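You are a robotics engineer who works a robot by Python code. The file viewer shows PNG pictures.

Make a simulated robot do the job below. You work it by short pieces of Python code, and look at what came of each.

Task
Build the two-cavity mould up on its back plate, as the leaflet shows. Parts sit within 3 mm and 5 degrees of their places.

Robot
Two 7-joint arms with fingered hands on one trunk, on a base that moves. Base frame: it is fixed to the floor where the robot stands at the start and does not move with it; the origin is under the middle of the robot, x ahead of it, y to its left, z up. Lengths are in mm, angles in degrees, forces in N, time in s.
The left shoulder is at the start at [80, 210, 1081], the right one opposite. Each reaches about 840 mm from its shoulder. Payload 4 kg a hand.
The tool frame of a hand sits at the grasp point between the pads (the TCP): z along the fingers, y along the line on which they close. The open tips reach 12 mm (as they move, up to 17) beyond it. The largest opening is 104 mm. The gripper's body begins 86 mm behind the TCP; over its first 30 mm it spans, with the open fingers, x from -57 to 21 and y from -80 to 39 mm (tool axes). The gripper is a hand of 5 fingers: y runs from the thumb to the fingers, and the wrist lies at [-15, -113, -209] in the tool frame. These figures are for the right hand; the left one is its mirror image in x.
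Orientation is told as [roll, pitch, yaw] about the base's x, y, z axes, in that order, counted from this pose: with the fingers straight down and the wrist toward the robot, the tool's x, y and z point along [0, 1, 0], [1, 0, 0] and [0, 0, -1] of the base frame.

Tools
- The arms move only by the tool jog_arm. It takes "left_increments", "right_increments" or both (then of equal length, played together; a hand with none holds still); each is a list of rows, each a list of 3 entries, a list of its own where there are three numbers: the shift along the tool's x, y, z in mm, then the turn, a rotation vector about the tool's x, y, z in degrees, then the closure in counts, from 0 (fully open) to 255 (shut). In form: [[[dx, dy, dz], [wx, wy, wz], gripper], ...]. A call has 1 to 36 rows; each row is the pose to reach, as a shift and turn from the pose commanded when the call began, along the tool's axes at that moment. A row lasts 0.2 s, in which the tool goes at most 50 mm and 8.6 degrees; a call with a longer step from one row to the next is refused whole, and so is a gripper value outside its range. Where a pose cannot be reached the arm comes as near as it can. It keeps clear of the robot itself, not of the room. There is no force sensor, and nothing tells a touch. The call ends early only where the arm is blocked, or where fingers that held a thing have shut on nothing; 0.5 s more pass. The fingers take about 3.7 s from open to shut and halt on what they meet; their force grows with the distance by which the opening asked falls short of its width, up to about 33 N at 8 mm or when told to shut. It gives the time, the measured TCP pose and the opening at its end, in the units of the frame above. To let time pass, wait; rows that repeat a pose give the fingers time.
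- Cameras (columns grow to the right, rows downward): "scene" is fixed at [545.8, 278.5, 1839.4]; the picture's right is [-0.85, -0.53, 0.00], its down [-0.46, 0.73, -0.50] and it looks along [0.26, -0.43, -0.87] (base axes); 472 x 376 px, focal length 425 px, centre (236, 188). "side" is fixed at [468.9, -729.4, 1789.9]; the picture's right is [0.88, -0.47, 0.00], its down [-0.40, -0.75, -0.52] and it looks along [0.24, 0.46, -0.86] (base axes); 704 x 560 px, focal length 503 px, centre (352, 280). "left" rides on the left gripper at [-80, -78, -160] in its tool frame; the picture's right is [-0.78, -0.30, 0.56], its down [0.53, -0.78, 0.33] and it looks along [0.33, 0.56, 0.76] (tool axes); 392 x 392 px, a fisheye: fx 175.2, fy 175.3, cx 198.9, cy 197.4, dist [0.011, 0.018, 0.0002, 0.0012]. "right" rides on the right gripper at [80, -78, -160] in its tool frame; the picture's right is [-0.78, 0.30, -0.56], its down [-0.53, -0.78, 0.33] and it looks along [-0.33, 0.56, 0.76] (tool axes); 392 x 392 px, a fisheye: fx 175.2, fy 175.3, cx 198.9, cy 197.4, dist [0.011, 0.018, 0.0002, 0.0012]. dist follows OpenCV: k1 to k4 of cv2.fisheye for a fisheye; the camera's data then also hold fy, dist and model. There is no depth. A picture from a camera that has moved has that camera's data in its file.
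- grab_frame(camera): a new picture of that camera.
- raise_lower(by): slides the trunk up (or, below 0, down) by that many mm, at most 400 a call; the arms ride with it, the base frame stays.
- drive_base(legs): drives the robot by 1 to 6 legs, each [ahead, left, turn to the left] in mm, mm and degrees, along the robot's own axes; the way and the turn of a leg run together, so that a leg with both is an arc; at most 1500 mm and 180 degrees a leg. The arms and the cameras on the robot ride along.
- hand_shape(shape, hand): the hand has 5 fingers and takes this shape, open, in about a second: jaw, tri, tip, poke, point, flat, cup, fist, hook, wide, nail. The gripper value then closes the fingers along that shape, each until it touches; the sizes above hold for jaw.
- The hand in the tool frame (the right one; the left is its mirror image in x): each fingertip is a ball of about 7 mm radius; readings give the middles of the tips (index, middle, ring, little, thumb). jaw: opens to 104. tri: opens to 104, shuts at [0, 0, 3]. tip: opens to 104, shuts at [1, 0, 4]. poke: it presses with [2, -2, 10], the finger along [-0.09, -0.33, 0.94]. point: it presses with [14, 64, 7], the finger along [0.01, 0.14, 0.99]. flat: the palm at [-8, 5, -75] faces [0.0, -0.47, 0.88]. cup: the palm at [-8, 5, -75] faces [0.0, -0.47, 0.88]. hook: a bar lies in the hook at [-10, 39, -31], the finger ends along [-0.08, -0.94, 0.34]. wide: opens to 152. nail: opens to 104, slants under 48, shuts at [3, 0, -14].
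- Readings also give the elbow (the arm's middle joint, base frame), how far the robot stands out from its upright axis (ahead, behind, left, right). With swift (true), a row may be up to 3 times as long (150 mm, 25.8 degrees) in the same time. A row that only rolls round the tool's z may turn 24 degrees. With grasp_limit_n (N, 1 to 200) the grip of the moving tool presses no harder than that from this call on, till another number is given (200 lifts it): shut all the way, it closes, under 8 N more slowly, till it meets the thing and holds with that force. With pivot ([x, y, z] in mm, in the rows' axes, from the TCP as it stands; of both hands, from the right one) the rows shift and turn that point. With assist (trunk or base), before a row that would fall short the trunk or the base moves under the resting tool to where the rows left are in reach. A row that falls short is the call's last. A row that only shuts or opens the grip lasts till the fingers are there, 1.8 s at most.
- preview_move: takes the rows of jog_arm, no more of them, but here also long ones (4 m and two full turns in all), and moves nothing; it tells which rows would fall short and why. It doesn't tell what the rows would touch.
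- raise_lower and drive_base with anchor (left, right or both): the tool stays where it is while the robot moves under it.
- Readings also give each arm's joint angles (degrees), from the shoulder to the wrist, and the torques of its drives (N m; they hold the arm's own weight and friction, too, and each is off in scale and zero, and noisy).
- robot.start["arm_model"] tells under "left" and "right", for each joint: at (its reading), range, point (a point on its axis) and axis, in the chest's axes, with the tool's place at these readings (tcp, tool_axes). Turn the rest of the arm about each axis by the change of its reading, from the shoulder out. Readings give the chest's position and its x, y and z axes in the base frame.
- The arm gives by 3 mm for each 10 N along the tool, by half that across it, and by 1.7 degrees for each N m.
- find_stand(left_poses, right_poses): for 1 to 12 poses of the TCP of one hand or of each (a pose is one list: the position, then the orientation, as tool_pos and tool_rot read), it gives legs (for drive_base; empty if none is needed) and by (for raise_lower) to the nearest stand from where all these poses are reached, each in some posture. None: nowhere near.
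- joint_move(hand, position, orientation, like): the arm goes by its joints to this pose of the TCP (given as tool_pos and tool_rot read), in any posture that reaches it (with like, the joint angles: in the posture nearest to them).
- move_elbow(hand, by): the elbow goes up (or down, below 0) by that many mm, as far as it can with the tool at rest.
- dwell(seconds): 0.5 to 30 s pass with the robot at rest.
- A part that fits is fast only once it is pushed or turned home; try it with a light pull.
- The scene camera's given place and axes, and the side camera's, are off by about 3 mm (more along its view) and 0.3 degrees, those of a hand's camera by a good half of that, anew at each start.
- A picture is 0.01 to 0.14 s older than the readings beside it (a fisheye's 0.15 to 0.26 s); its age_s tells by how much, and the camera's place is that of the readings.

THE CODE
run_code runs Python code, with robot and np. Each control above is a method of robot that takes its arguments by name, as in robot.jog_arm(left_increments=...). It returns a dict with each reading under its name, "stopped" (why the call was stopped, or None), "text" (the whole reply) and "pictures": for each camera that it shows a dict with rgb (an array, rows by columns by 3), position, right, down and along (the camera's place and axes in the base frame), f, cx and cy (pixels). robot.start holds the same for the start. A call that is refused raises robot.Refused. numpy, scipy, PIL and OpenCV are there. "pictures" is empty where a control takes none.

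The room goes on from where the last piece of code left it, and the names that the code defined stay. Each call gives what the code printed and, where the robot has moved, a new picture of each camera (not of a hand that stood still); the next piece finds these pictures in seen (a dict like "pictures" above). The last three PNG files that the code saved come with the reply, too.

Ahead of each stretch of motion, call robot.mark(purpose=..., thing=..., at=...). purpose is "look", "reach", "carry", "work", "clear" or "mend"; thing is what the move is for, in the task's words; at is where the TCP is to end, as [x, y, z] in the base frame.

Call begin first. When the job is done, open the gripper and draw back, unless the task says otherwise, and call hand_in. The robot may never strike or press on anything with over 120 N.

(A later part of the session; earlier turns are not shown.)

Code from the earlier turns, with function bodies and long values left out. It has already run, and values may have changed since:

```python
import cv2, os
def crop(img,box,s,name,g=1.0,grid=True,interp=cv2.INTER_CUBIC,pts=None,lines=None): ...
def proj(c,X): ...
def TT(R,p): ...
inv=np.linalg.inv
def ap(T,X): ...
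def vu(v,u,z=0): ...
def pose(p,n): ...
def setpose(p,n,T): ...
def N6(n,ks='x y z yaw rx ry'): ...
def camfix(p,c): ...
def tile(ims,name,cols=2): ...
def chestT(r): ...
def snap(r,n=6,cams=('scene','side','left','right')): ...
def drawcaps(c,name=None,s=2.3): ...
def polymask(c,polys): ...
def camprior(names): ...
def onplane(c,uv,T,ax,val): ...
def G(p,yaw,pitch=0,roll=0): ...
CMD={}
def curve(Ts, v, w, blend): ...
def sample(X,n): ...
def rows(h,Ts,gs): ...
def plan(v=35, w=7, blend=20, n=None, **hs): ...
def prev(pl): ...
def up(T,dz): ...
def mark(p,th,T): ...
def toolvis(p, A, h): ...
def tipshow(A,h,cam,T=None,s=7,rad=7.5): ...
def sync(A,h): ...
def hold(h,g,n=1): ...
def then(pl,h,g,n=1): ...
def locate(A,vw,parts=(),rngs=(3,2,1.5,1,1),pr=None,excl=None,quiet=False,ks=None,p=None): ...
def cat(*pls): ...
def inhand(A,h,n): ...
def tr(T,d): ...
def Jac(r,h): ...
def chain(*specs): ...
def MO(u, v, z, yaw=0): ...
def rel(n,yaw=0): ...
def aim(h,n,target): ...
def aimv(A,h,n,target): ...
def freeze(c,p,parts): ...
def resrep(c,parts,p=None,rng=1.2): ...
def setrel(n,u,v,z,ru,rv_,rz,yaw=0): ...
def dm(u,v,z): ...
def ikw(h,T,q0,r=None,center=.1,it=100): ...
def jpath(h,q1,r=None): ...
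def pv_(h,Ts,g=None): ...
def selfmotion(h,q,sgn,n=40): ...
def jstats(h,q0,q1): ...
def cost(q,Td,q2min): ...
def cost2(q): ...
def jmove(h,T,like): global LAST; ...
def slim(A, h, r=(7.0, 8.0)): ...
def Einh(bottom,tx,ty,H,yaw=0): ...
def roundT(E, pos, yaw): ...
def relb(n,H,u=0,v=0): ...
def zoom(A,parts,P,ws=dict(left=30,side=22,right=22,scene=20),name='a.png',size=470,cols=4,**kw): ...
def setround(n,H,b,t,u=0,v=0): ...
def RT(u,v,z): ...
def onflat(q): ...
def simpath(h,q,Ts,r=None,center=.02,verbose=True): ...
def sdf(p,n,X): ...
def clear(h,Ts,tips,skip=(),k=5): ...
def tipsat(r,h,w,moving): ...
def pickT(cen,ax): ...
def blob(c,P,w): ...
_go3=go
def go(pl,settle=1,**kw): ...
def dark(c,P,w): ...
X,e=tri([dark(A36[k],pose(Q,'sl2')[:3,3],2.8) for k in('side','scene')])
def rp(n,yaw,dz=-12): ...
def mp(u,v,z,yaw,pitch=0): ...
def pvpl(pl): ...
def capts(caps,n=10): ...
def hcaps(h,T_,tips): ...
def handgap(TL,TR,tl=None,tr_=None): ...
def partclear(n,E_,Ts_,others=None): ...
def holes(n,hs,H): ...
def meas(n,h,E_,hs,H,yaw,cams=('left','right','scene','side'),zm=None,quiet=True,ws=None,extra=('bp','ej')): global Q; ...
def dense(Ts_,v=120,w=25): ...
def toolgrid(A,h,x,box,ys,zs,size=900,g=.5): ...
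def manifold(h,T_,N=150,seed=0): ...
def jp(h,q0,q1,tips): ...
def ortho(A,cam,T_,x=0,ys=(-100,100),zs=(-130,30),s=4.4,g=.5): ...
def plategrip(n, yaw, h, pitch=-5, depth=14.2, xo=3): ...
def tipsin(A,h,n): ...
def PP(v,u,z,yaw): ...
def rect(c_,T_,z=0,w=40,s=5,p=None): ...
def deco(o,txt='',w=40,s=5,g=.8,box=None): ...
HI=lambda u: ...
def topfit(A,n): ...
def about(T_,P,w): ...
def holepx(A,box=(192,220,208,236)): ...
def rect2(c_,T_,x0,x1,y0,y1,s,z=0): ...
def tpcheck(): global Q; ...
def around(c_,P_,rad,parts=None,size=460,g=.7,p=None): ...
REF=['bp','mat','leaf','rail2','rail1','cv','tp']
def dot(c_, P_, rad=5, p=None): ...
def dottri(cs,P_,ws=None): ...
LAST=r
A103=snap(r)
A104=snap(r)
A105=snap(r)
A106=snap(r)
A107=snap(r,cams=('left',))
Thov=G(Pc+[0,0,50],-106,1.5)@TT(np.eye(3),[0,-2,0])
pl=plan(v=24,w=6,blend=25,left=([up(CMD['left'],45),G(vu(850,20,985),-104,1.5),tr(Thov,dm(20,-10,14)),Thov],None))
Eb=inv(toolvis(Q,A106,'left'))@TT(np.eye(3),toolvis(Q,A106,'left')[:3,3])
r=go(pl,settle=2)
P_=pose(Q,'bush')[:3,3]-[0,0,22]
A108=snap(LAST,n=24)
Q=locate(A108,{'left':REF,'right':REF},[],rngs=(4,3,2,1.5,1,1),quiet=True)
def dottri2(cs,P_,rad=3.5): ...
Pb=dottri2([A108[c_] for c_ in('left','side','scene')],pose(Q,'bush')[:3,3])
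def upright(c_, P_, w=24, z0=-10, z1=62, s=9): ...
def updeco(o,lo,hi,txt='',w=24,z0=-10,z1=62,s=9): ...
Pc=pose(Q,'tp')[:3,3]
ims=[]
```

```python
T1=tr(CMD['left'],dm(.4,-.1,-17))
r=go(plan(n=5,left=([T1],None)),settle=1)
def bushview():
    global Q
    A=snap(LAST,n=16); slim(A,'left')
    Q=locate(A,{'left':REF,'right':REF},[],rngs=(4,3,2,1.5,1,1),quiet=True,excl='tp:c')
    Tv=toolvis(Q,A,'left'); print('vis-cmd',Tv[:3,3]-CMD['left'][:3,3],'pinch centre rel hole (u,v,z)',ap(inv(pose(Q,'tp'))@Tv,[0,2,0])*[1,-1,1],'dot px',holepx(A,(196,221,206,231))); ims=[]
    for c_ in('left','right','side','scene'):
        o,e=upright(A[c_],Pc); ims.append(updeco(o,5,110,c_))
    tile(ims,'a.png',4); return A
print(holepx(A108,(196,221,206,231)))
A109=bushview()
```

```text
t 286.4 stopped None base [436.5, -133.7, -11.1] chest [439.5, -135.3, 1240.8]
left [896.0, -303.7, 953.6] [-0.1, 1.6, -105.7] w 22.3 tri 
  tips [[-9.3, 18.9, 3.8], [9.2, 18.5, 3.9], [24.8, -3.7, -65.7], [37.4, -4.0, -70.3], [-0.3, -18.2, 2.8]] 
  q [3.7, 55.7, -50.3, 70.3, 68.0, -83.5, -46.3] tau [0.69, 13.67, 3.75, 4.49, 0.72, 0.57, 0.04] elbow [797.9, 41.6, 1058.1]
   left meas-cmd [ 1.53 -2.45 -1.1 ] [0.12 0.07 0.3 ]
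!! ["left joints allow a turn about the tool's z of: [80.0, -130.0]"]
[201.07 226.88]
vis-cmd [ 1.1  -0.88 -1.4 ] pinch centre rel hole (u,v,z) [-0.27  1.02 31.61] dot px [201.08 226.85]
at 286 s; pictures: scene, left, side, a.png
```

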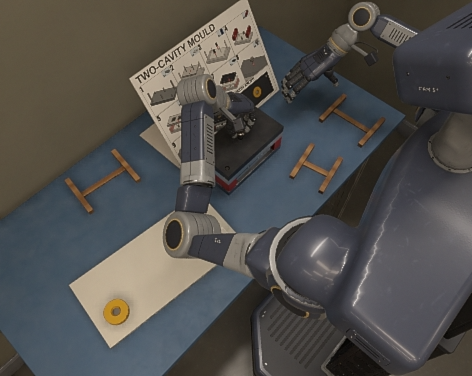

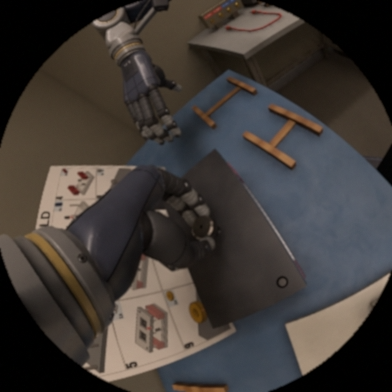

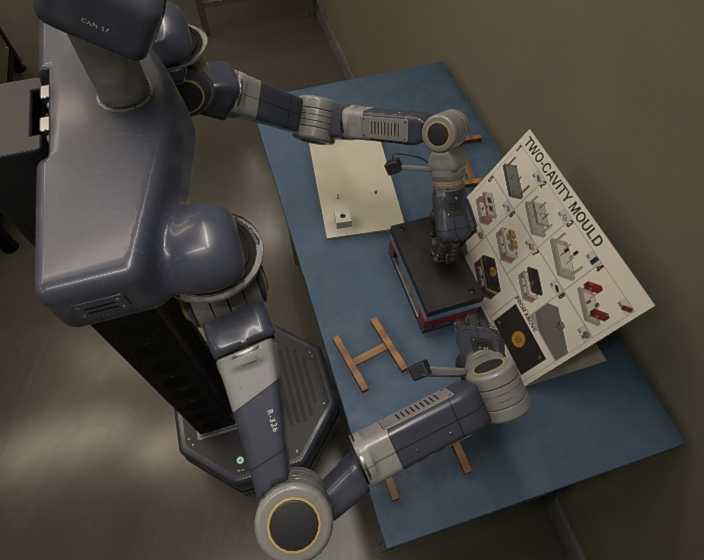

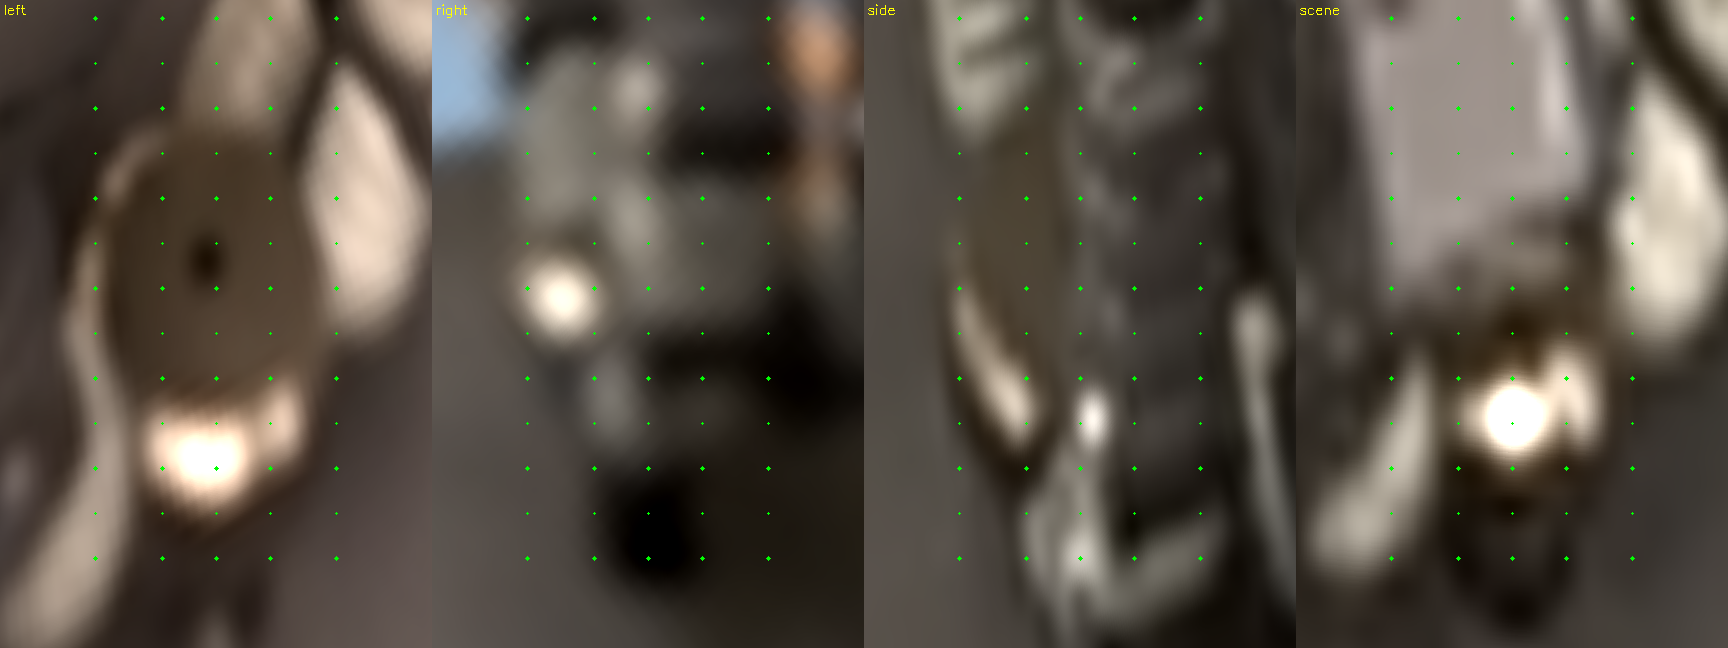

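```python
T1=tr(CMD['left'],dm(-.25,-.95,-1)); T2=tr(CMD['left'],dm(-.25,-1,-10))
r=go(plan(n=6,blend=0,left=([T1,T2],None)),settle=1)
A110=bushview()
```

```text
t 287.9 stopped None base [436.5, -133.7, -11.1] chest [439.1, -135.1, 1240.8]
left [896.9, -302.2, 946.8] [0.0, 1.5, -106.0] w 22.9 tri 
  tips [[-8.8, 18.4, 4.0], [8.1, 17.8, 3.0], [24.8, -3.7, -65.7], [37.4, -4.0, -70.3], [-0.3, -18.2, 2.8]] 
  q [3.7, 54.9, -50.5, 70.2, 67.5, -82.8, -46.8] tau [0.51, 11.32, 2.36, 3.35, 0.42, 0.29, -0.03] elbow [790.9, 41.0, 1055.3]
   left meas-cmd [ 3.46 -0.9   2.1 ] [-0.  0.  0.]
!! ["left joints allow a turn about the tool's z of: [70.0, -130.0]"]
vis-cmd [ 0.79 -1.51  1.66] pinch centre rel hole (u,v,z) [-1.19 -0.13 24.66] dot px [199.23 225.75]
at 288 s; pictures: scene, left, side, a.png
```

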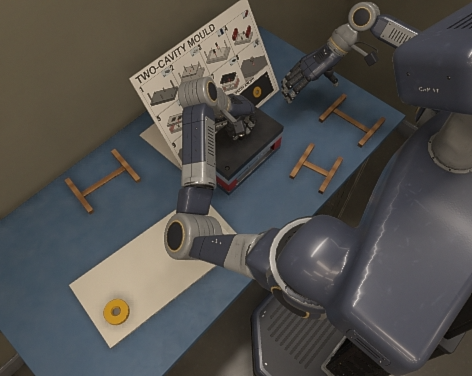

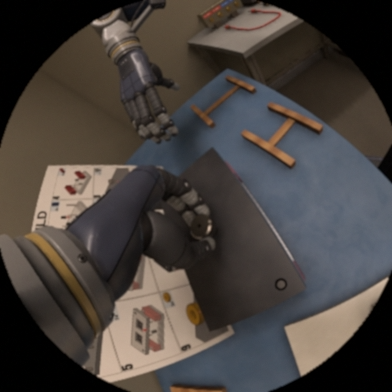

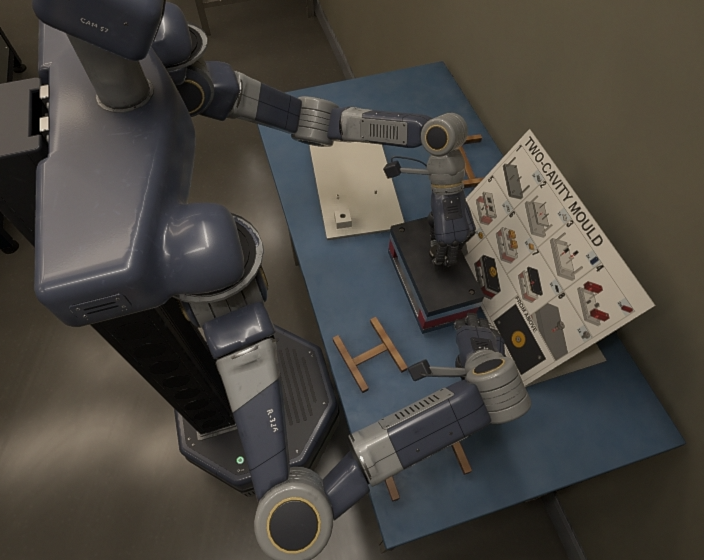

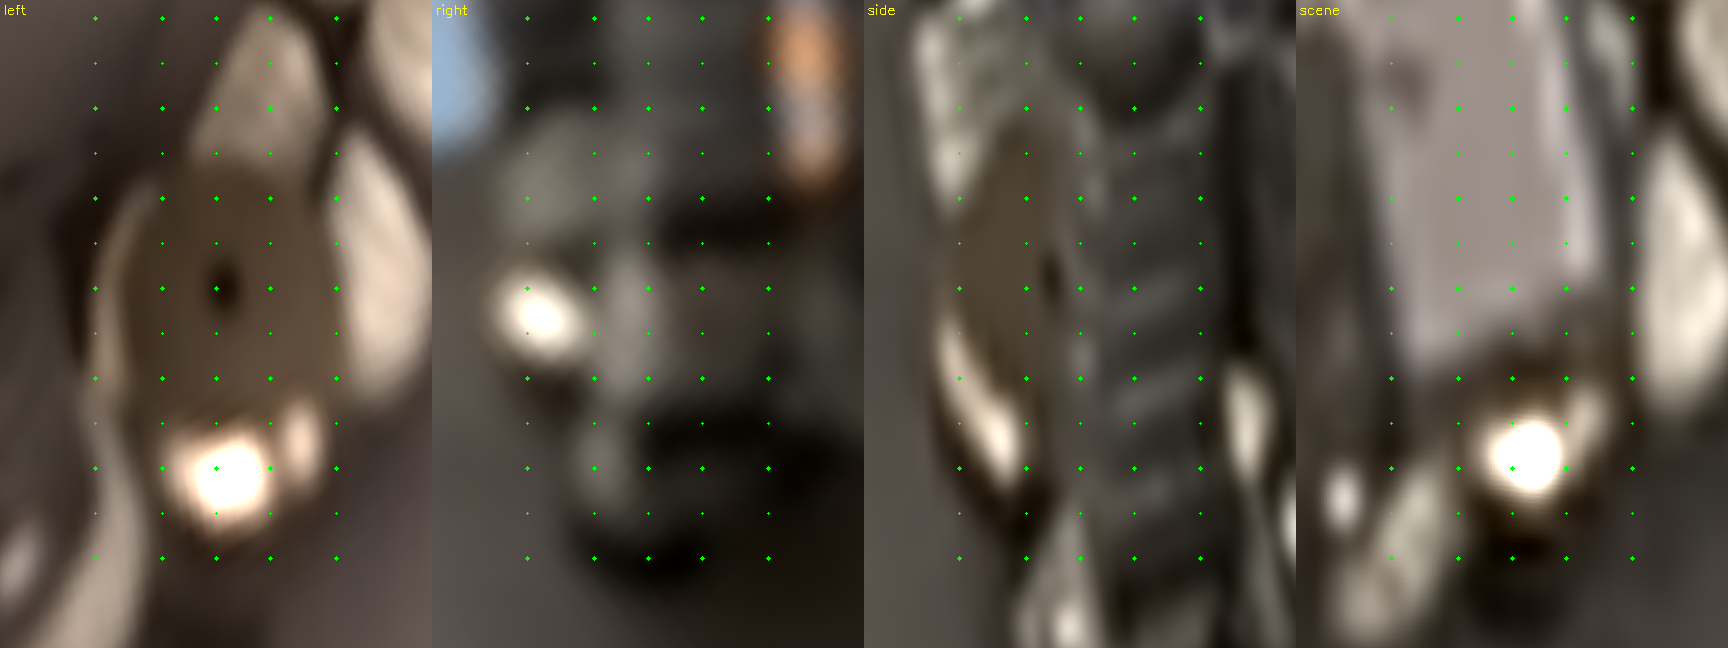

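```python
ims=[]
for c_,lo,hi in(('right',8,62),('scene',5,70)):
    for A in(A106,A108,A109,A110):
        if A is A106: Q=locate(A106,{'right':REF},[],quiet=True)
        o,e=upright(A[c_],Pc,z0=-12,z1=45); ims.append(updeco(o,lo,hi,c_,z0=-12,z1=45))
tile(ims,'a.png',4)
tile([crop(A['left']['avg'],[180,205,230,255],9,None,.5) for A in(A107,A108,A109,A110)],'b.png',4)
```

```text
at 288 s; pictures: a.png, b.png
```

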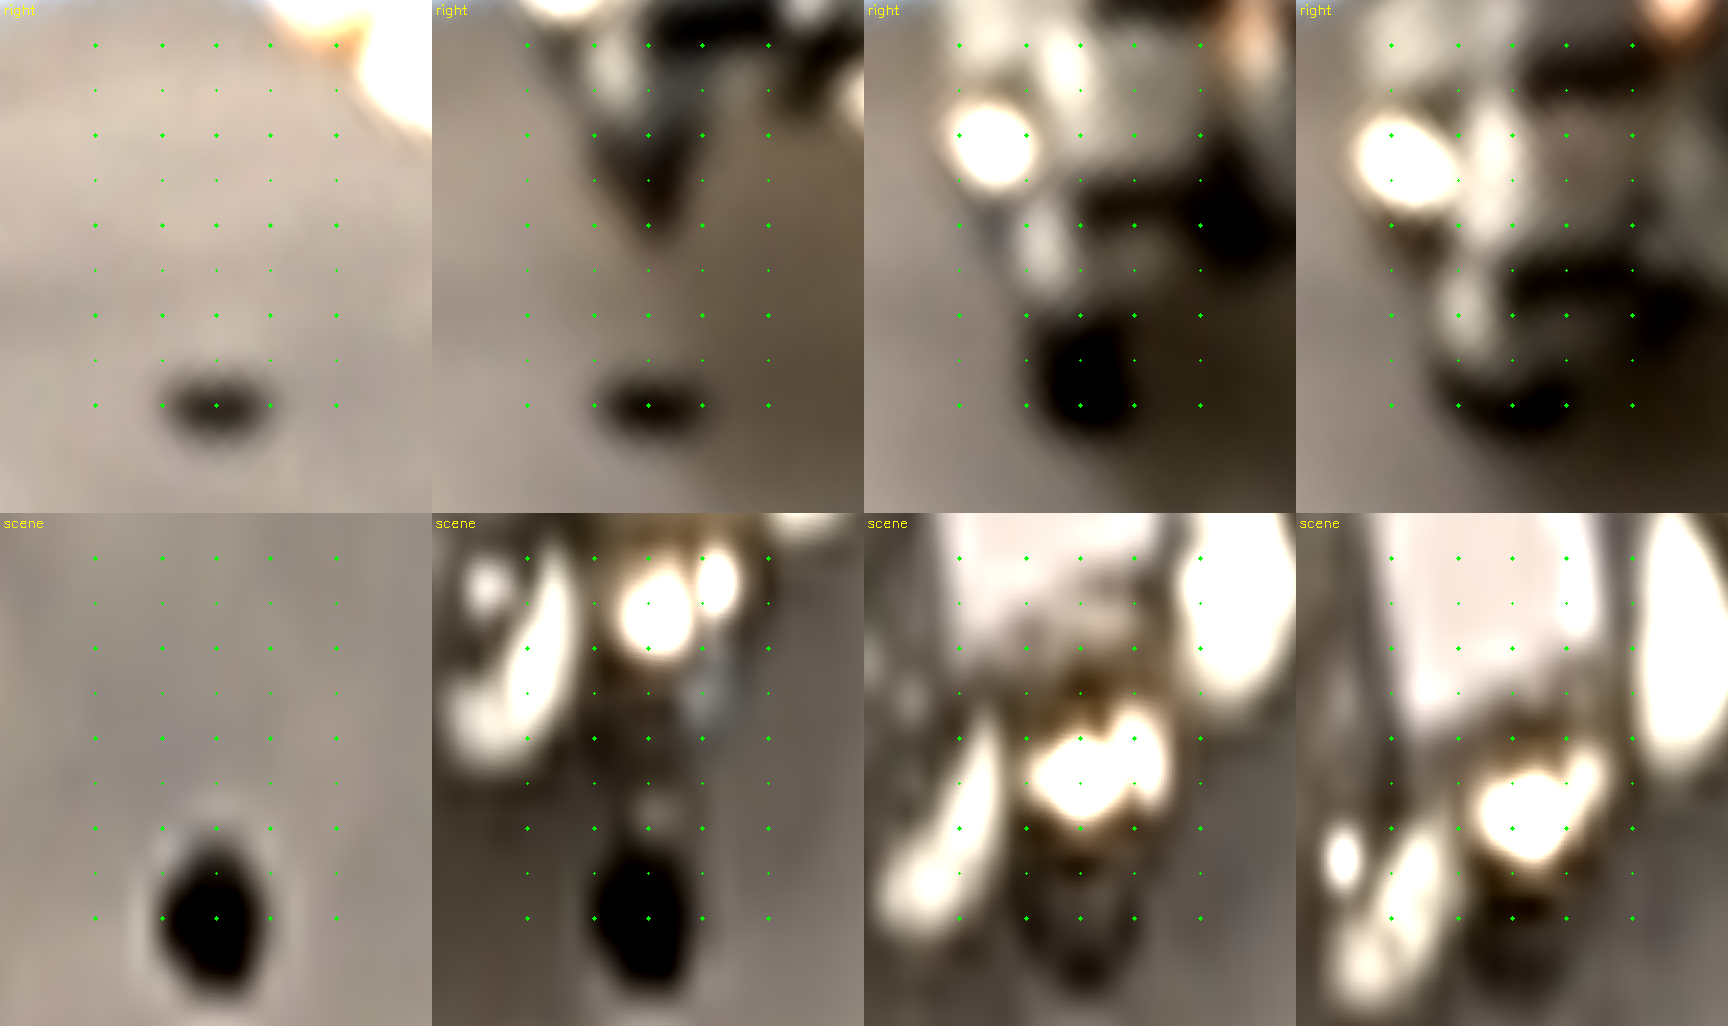

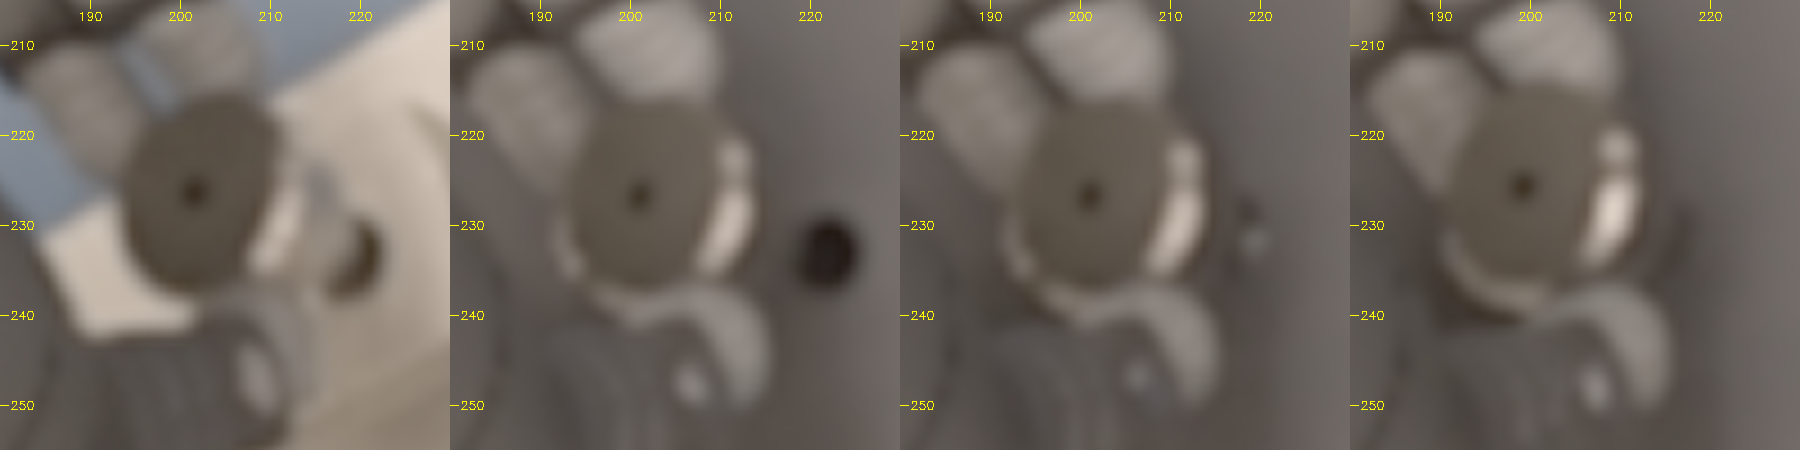

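```python
def facing(A,h='left',c0=None,w=22,s=10):
    # look straight along the ray to the bore; picture's down = tool's +z (toward the shank); scale true at the tool's z=0
    cc=camfix(Q,A[h]); Tv=toolvis(Q,A,h); P_=dot(A[h],ap(Tv,c0 if c0 is not None else [0,2,0]),3.5); P_=dot(A[h],P_,3.5)
    d=P_-cc['position']; d/=np.linalg.norm(d); e1=np.cross(Tv[:3,2],d); e1/=np.linalg.norm(e1); e2=np.cross(d,e1)
    X,Y=np.meshgrid(np.arange(-w,w,1/s)+.5/s,np.arange(-w+6,w+6,1/s)+.5/s); U=proj(cc,P_+X.reshape(-1,1)*e1+Y.reshape(-1,1)*e2).reshape(*X.shape,2).astype(np.float32)
    print(A['k'],'dot at tool z0',ap(inv(Tv),P_),'view angle to vertical %.1f'%np.degrees(np.arccos(-d[2])),'e1 tool',Tv[:3,:3].T@e1)
    return cv2.remap(np.float32(A[h]['avg']),U[...,0]-.5,U[...,1]-.5,cv2.INTER_CUBIC)
ims=[]
for A in(A103,A104,A105,A106,A107,A108,A109,A110):
    if 'L%d.x'%A['k'] not in Q: Q.update({k_:0. for k_ in N6('L%d'%A['k'])})
    o=facing(A,c0=[1.5,3.5,0] if A is A110 else None); m_=np.median(o[100:140,150:290]); o=(np.clip(o/(m_*(3.4 if A['k']<110 else 2.2)),0,1)**.8*255).astype(np.uint8).copy()
    for x in range(-20,21,5):
        for y in range(-15,28,5): cv2.circle(o,((x+22)*10,(y+16)*10),2 if x%10==0 and y%10==0 else 1,(0,255,0),-1)
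    ims.append(o)
tile(ims,'a.png',4)
```

```text
105 dot at tool z0 [0.66 0.84 0.03] view angle to vertical 34.4 e1 tool [-0.7   0.71 -0.  ]
106 dot at tool z0 [0.25 1.09 0.02] view angle to vertical 34.3 e1 tool [-0.71  0.71 -0.  ]
107 dot at tool z0 [ 0.32  2.08 -0.  ] view angle to vertical 34.6 e1 tool [-0.71  0.7  -0.  ]
108 dot at tool z0 [ 0.06  2.43 -0.01] view angle to vertical 34.5 e1 tool [-0.71  0.7  -0.  ]
109 dot at tool z0 [-0.43  1.9   0.  ] view angle to vertical 34.4 e1 tool [-0.71  0.7   0.  ]
111 dot at tool z0 [0.3  1.8  0.01] view angle to vertical 34.5 e1 tool [-0.71  0.7   0.  ]
112 dot at tool z0 [0.28 1.8  0.01] view angle to vertical 34.6 e1 tool [-0.71  0.7   0.  ]
113 dot at tool z0 [ 2.04  4.17 -0.01] view angle to vertical 35.4 e1 tool [-0.71  0.7  -0.  ]
at 288 s; pictures: a.png
```

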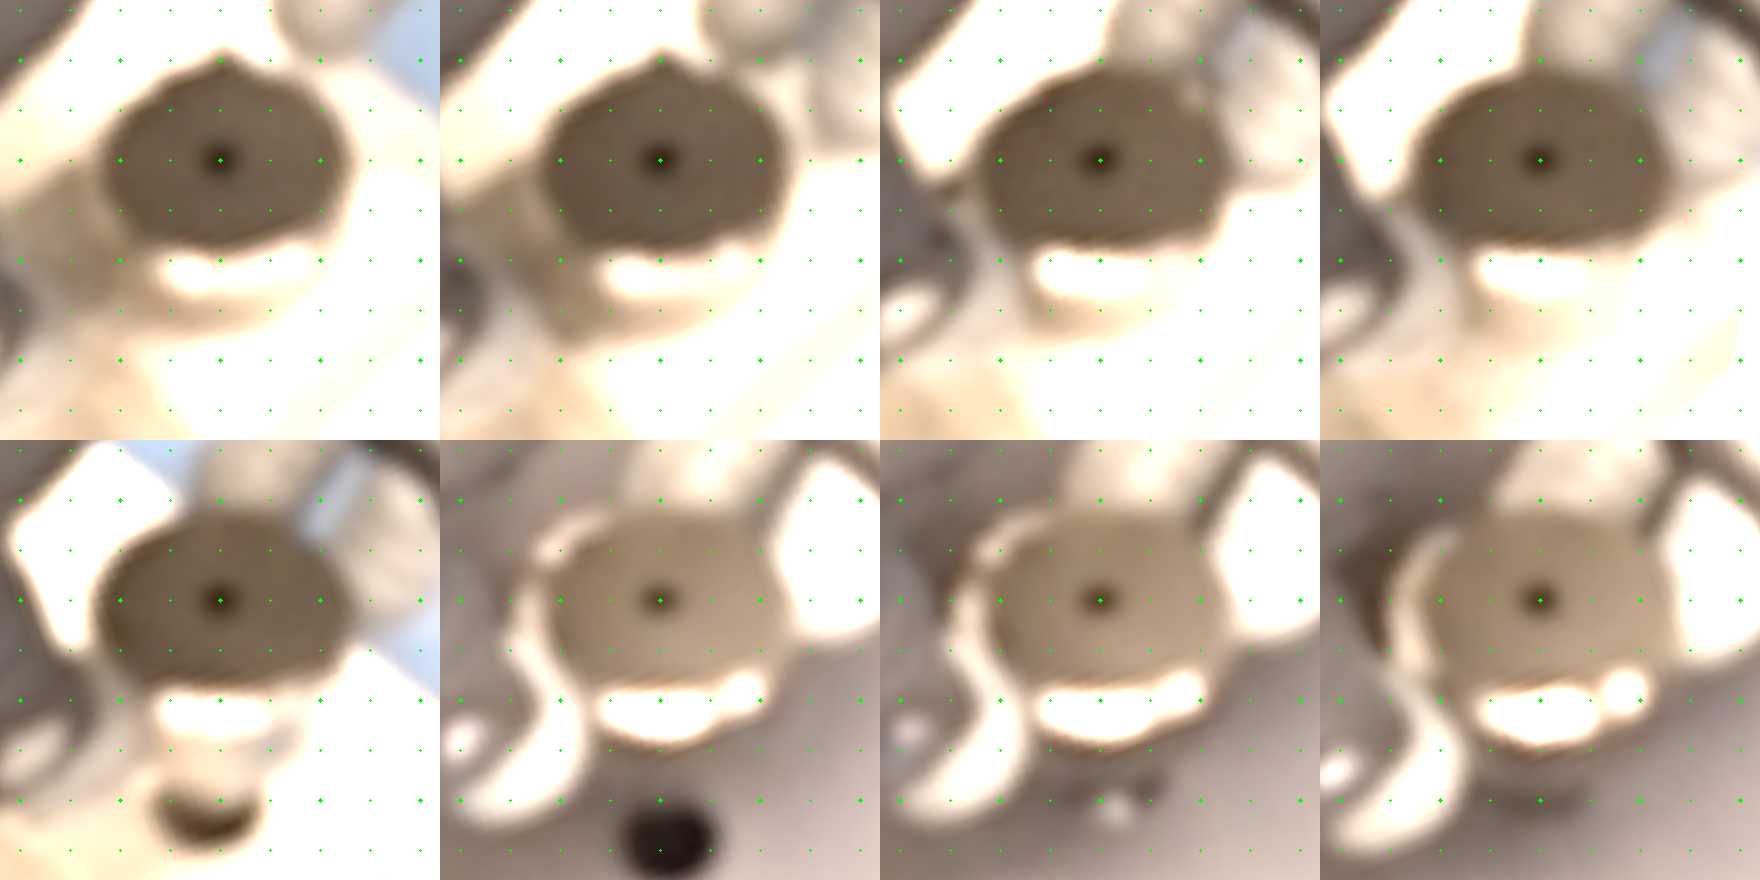

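```python
mark('mend','bush',G(Pc+[0,0,14],-106))
av=dm(-.66,.75,0); ev=dm(-.75,-.66,0)
wv=np.cross([0,0,1],av*5.5-ev*.5)
T1=tr(about(CMD['left'],Pc,wv),-1.0*av-.6*ev+[0,0,1.2])
r=go(plan(n=6,left=([T1],None)),settle=1)
A111=bushview()
def facepic(As):
    ims=[]
    for A in As:
        o=facing(A,c0=[1.5,3.5,0]); m_=np.median(o[100:140,150:290]); o=(np.clip(o/(m_*2.2),0,1)**.8*255).astype(np.uint8).copy()
        for x in range(-20,21,5):
            for y in range(-15,28,5): cv2.circle(o,((x+22)*10,(y+16)*10),2 if x%10==0 and y%10==0 else 1,(0,255,0),-1)
        ims.append(o)
    tile(ims,'b.png',len(ims))
facepic([A110,A111])
```

```text
t 289.4 stopped None base [436.5, -133.7, -11.1] chest [439.4, -135.4, 1240.8]
left [895.5, -303.3, 946.1] [-4.8, 4.2, -106.2] w 22.9 tri 
  tips [[-8.8, 18.4, 4.0], [8.1, 17.8, 3.0], [24.8, -3.7, -65.7], [37.4, -4.0, -70.3], [-0.3, -18.2, 2.8]] 
  q [0.8, 58.0, -49.9, 64.2, 69.6, -86.0, -46.0] tau [0.64, 12.81, 2.88, 3.95, 0.52, 0.24, 0.03] elbow [802.8, 28.2, 1072.3]
   left meas-cmd [ 0.69 -1.52  0.11] [-0.14  0.12  0.05]
!! ["left joints allow a turn about the tool's z of: [60.0, -130.0]"]
vis-cmd [-0.34 -1.13  0.46] pinch centre rel hole (u,v,z) [-1.24  0.12 24.66] dot px [199.81 225.52]
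113 dot at tool z0 [ 2.04  4.17 -0.01] view angle to vertical 35.4 e1 tool [-0.71  0.7  -0.  ]
114 dot at tool z0 [ 1.23  4.07 -0.02] view angle to vertical 30.0 e1 tool [-0.72  0.7   0.  ]
at 289 s; pictures: scene, left, side, a.png, b.png
```

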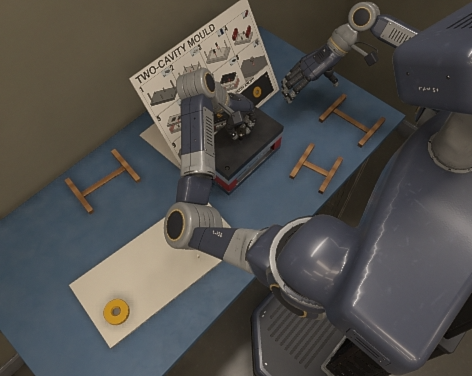

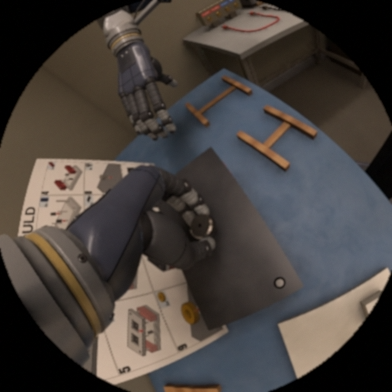

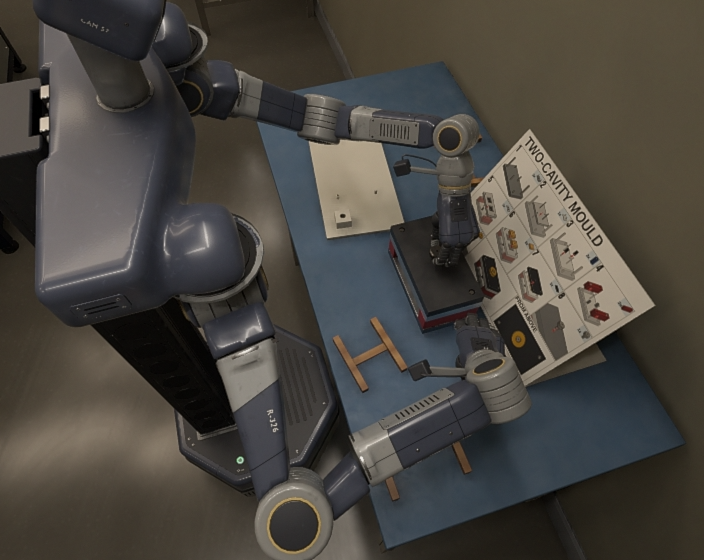

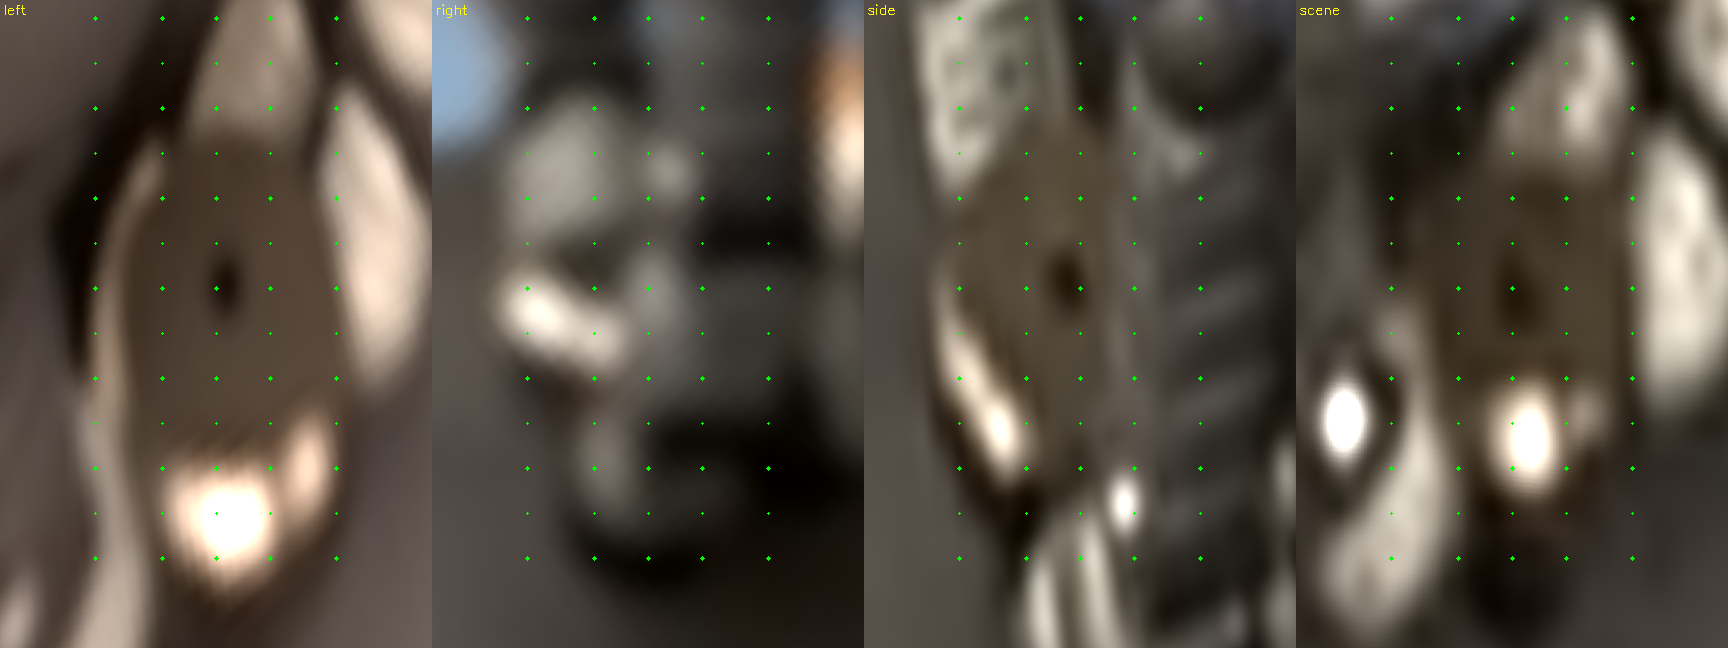

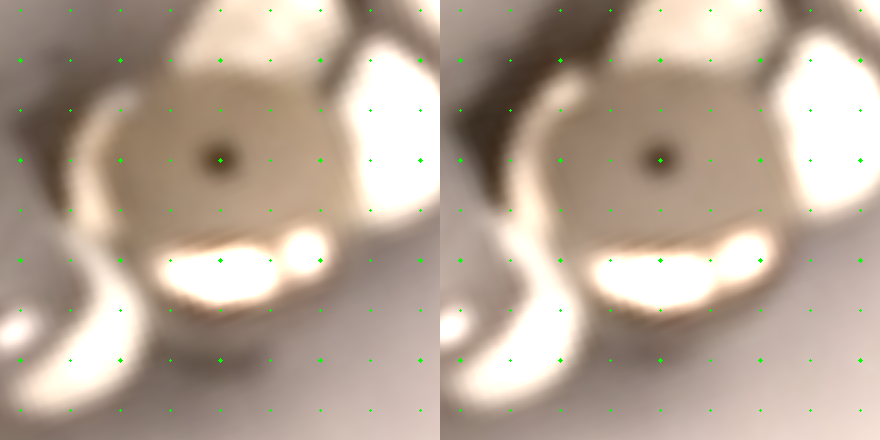

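```python
import inspect
A=bushview()
```

```text
vis-cmd [-0.35 -1.14  0.47] pinch centre rel hole (u,v,z) [-1.25  0.11 24.67] dot px [199.8  225.51]
at 289 s; pictures: a.png
```

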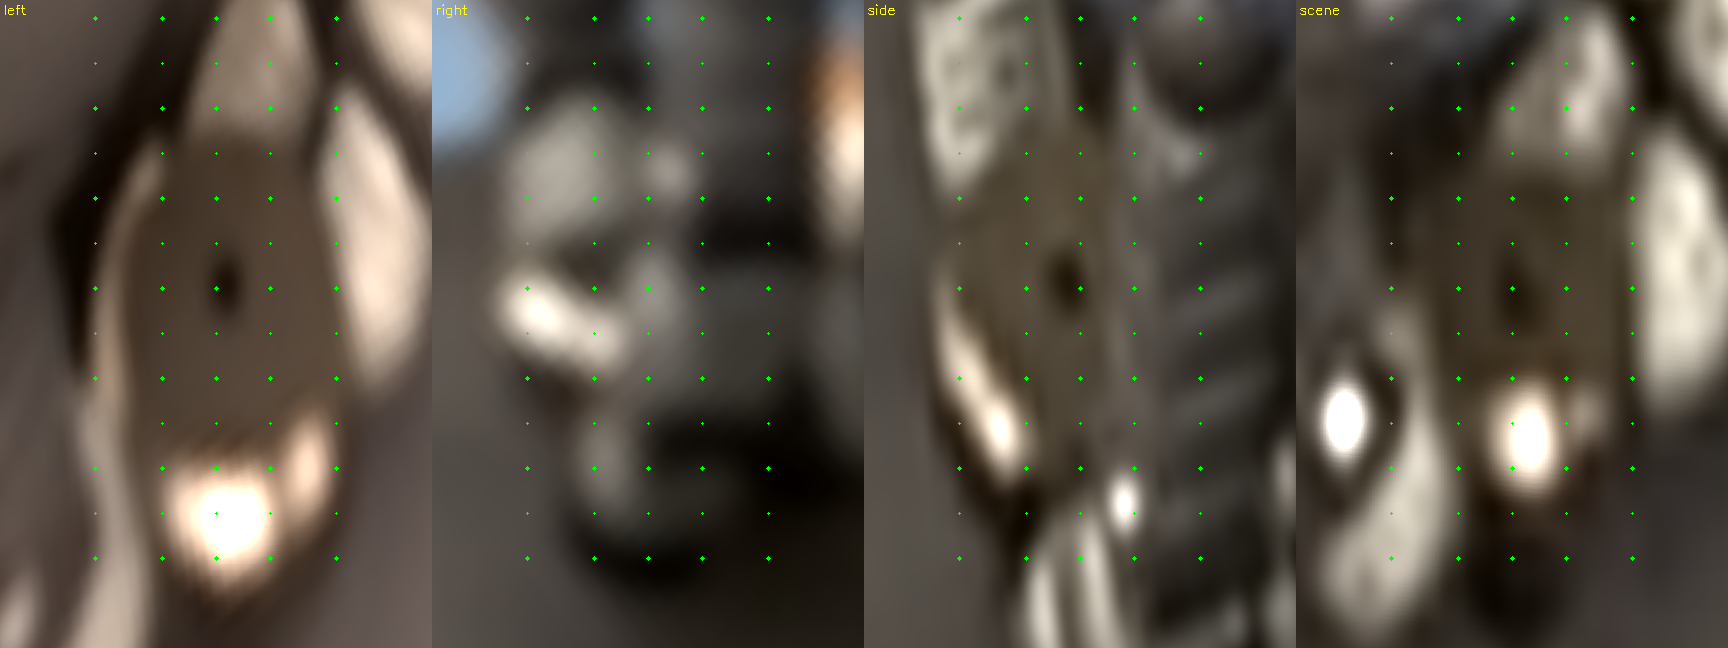

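```python
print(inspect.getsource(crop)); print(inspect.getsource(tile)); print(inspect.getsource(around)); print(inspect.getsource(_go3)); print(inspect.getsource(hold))
X=dottri2([A[c] for c in('left','side','scene')],Pc+[0,0,31])
print('rel',X-Pc,'a',(X-Pc)@av,'e1',(X-Pc)@ev,av,ev)
ims=[]
for c in('left','right','side','scene'):
    cc=camfix(Q,A[c]); u=proj(cc,(Pc+[0,0,15])[None])[0]; r={'left':50,'right':40,'side':24,'scene':20}[c]
    im=np.float32(A[c]['avg'])[int(u[1])-r:int(u[1])+r,int(u[0])-r:int(u[0])+r]
    im=cv2.resize(im,(720,720),interpolation=cv2.INTER_CUBIC); im=(np.clip(im/200,0,1)**.6*255).astype(np.uint8); ims.append(im)
    d=Pc-cc['position']; print(c,u,np.linalg.norm(d),d/np.linalg.norm(d))
tile(ims,'a.png',2)
print(LAST['text'])
```

```text
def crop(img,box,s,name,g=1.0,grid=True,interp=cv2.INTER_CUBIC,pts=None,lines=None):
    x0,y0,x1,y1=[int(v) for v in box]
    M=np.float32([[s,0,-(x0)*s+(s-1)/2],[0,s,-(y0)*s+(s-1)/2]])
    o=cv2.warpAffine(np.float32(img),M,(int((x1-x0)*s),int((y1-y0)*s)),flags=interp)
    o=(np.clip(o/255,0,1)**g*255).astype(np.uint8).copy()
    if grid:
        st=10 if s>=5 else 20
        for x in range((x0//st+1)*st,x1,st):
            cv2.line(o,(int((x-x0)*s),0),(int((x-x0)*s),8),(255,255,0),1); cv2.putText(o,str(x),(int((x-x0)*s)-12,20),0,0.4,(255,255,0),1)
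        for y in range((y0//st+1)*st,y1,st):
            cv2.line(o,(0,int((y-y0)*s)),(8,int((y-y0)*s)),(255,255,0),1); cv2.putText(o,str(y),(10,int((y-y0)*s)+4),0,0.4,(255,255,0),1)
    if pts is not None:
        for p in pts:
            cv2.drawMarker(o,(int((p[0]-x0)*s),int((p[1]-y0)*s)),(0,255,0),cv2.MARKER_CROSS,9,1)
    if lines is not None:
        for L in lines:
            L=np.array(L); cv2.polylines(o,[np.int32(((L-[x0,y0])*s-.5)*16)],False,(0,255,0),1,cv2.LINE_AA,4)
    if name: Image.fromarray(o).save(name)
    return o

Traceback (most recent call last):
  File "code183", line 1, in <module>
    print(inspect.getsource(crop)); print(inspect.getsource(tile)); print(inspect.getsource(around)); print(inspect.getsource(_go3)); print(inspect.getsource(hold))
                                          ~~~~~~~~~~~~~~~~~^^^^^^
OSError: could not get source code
at 289 s; pictures: none, as the robot has not moved
```

```python
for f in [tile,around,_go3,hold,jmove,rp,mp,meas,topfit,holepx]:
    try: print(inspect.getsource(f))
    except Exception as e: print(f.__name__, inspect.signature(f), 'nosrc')
X=dottri2([A[c] for c in('left','side','scene')],Pc+[0,0,31])
print('rel',X-Pc,'a',(X-Pc)@av,'e1',(X-Pc)@ev,av,ev)
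ims=[]
for c in('left','right','side','scene'):
    cc=camfix(Q,A[c]); u=proj(cc,(Pc+[0,0,15])[None])[0]; r={'left':50,'right':40,'side':24,'scene':20}[c]
    im=np.float32(A[c]['avg'])[int(u[1])-r:int(u[1])+r,int(u[0])-r:int(u[0])+r]
    im=cv2.resize(im,(720,720),interpolation=cv2.INTER_CUBIC); im=(np.clip(im/200,0,1)**.6*255).astype(np.uint8); ims.append(im)
    d=Pc-cc['position']; print(c,u,np.linalg.norm(d),d/np.linalg.norm(d))
tile(ims,'a.png',2)
print(LAST['text'])
```

```text
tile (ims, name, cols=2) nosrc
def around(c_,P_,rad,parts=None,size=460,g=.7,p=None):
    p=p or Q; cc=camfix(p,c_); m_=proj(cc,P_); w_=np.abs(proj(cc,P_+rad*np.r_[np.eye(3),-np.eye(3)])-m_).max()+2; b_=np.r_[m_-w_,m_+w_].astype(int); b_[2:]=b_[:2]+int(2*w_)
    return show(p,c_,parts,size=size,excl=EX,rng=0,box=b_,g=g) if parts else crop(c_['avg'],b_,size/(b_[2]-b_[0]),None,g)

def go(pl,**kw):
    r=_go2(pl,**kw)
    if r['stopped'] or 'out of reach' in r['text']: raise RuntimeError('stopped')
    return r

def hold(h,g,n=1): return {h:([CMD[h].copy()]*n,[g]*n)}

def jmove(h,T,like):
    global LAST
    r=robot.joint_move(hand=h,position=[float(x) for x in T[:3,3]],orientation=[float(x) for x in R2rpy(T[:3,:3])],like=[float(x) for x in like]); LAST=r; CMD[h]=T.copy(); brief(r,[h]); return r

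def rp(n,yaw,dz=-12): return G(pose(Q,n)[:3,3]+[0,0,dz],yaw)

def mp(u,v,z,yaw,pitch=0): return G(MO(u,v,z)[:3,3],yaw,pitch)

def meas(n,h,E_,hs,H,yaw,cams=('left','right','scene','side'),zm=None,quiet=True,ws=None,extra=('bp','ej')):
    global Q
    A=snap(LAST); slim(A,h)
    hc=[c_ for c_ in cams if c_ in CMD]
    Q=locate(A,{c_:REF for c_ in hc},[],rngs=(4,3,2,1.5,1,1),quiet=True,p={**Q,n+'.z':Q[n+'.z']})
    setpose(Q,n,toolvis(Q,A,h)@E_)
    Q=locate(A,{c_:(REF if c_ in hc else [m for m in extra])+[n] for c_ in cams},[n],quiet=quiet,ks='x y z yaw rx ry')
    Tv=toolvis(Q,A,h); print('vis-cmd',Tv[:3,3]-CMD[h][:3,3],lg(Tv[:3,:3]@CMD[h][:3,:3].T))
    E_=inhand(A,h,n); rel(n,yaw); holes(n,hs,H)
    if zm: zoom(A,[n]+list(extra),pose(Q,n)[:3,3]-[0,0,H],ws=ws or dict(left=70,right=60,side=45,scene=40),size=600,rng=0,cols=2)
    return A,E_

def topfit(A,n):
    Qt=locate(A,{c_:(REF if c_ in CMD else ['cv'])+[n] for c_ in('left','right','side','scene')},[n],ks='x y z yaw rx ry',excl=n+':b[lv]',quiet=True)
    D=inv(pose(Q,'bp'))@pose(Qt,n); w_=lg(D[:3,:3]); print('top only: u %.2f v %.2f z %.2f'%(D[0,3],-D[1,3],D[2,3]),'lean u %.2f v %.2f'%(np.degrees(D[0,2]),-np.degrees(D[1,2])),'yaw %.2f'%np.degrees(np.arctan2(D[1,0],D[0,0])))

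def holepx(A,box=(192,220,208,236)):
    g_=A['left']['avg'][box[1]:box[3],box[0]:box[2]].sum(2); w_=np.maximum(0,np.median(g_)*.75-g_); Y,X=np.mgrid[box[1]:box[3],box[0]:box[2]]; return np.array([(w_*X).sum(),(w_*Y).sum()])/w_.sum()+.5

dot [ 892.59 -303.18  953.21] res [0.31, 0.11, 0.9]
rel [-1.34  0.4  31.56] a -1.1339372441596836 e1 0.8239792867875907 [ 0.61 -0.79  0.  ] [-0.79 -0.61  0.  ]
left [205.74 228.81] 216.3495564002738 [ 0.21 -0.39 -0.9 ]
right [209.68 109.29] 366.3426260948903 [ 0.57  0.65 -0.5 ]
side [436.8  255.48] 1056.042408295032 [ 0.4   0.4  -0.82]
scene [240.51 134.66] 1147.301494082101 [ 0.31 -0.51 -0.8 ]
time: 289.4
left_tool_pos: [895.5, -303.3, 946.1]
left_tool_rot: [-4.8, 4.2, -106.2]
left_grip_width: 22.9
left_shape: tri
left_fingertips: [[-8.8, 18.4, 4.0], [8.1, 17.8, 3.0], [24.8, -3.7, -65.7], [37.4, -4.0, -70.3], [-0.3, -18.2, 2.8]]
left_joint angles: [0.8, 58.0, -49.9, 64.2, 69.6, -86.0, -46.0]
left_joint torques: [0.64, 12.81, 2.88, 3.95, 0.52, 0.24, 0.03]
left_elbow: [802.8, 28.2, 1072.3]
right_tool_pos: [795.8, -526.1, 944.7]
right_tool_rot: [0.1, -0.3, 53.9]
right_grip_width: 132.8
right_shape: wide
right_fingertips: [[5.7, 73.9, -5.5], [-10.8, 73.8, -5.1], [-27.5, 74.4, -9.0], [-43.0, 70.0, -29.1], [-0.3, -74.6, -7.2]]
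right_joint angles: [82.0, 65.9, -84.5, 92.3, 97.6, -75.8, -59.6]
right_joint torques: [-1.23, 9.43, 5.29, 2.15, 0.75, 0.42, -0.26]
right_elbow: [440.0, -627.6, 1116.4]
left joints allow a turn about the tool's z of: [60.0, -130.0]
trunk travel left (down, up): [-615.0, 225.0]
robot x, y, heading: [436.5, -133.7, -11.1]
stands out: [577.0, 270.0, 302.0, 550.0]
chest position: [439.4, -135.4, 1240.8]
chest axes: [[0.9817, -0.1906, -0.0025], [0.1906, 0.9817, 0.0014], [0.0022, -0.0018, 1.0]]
at 289 s; pictures: a.png
```

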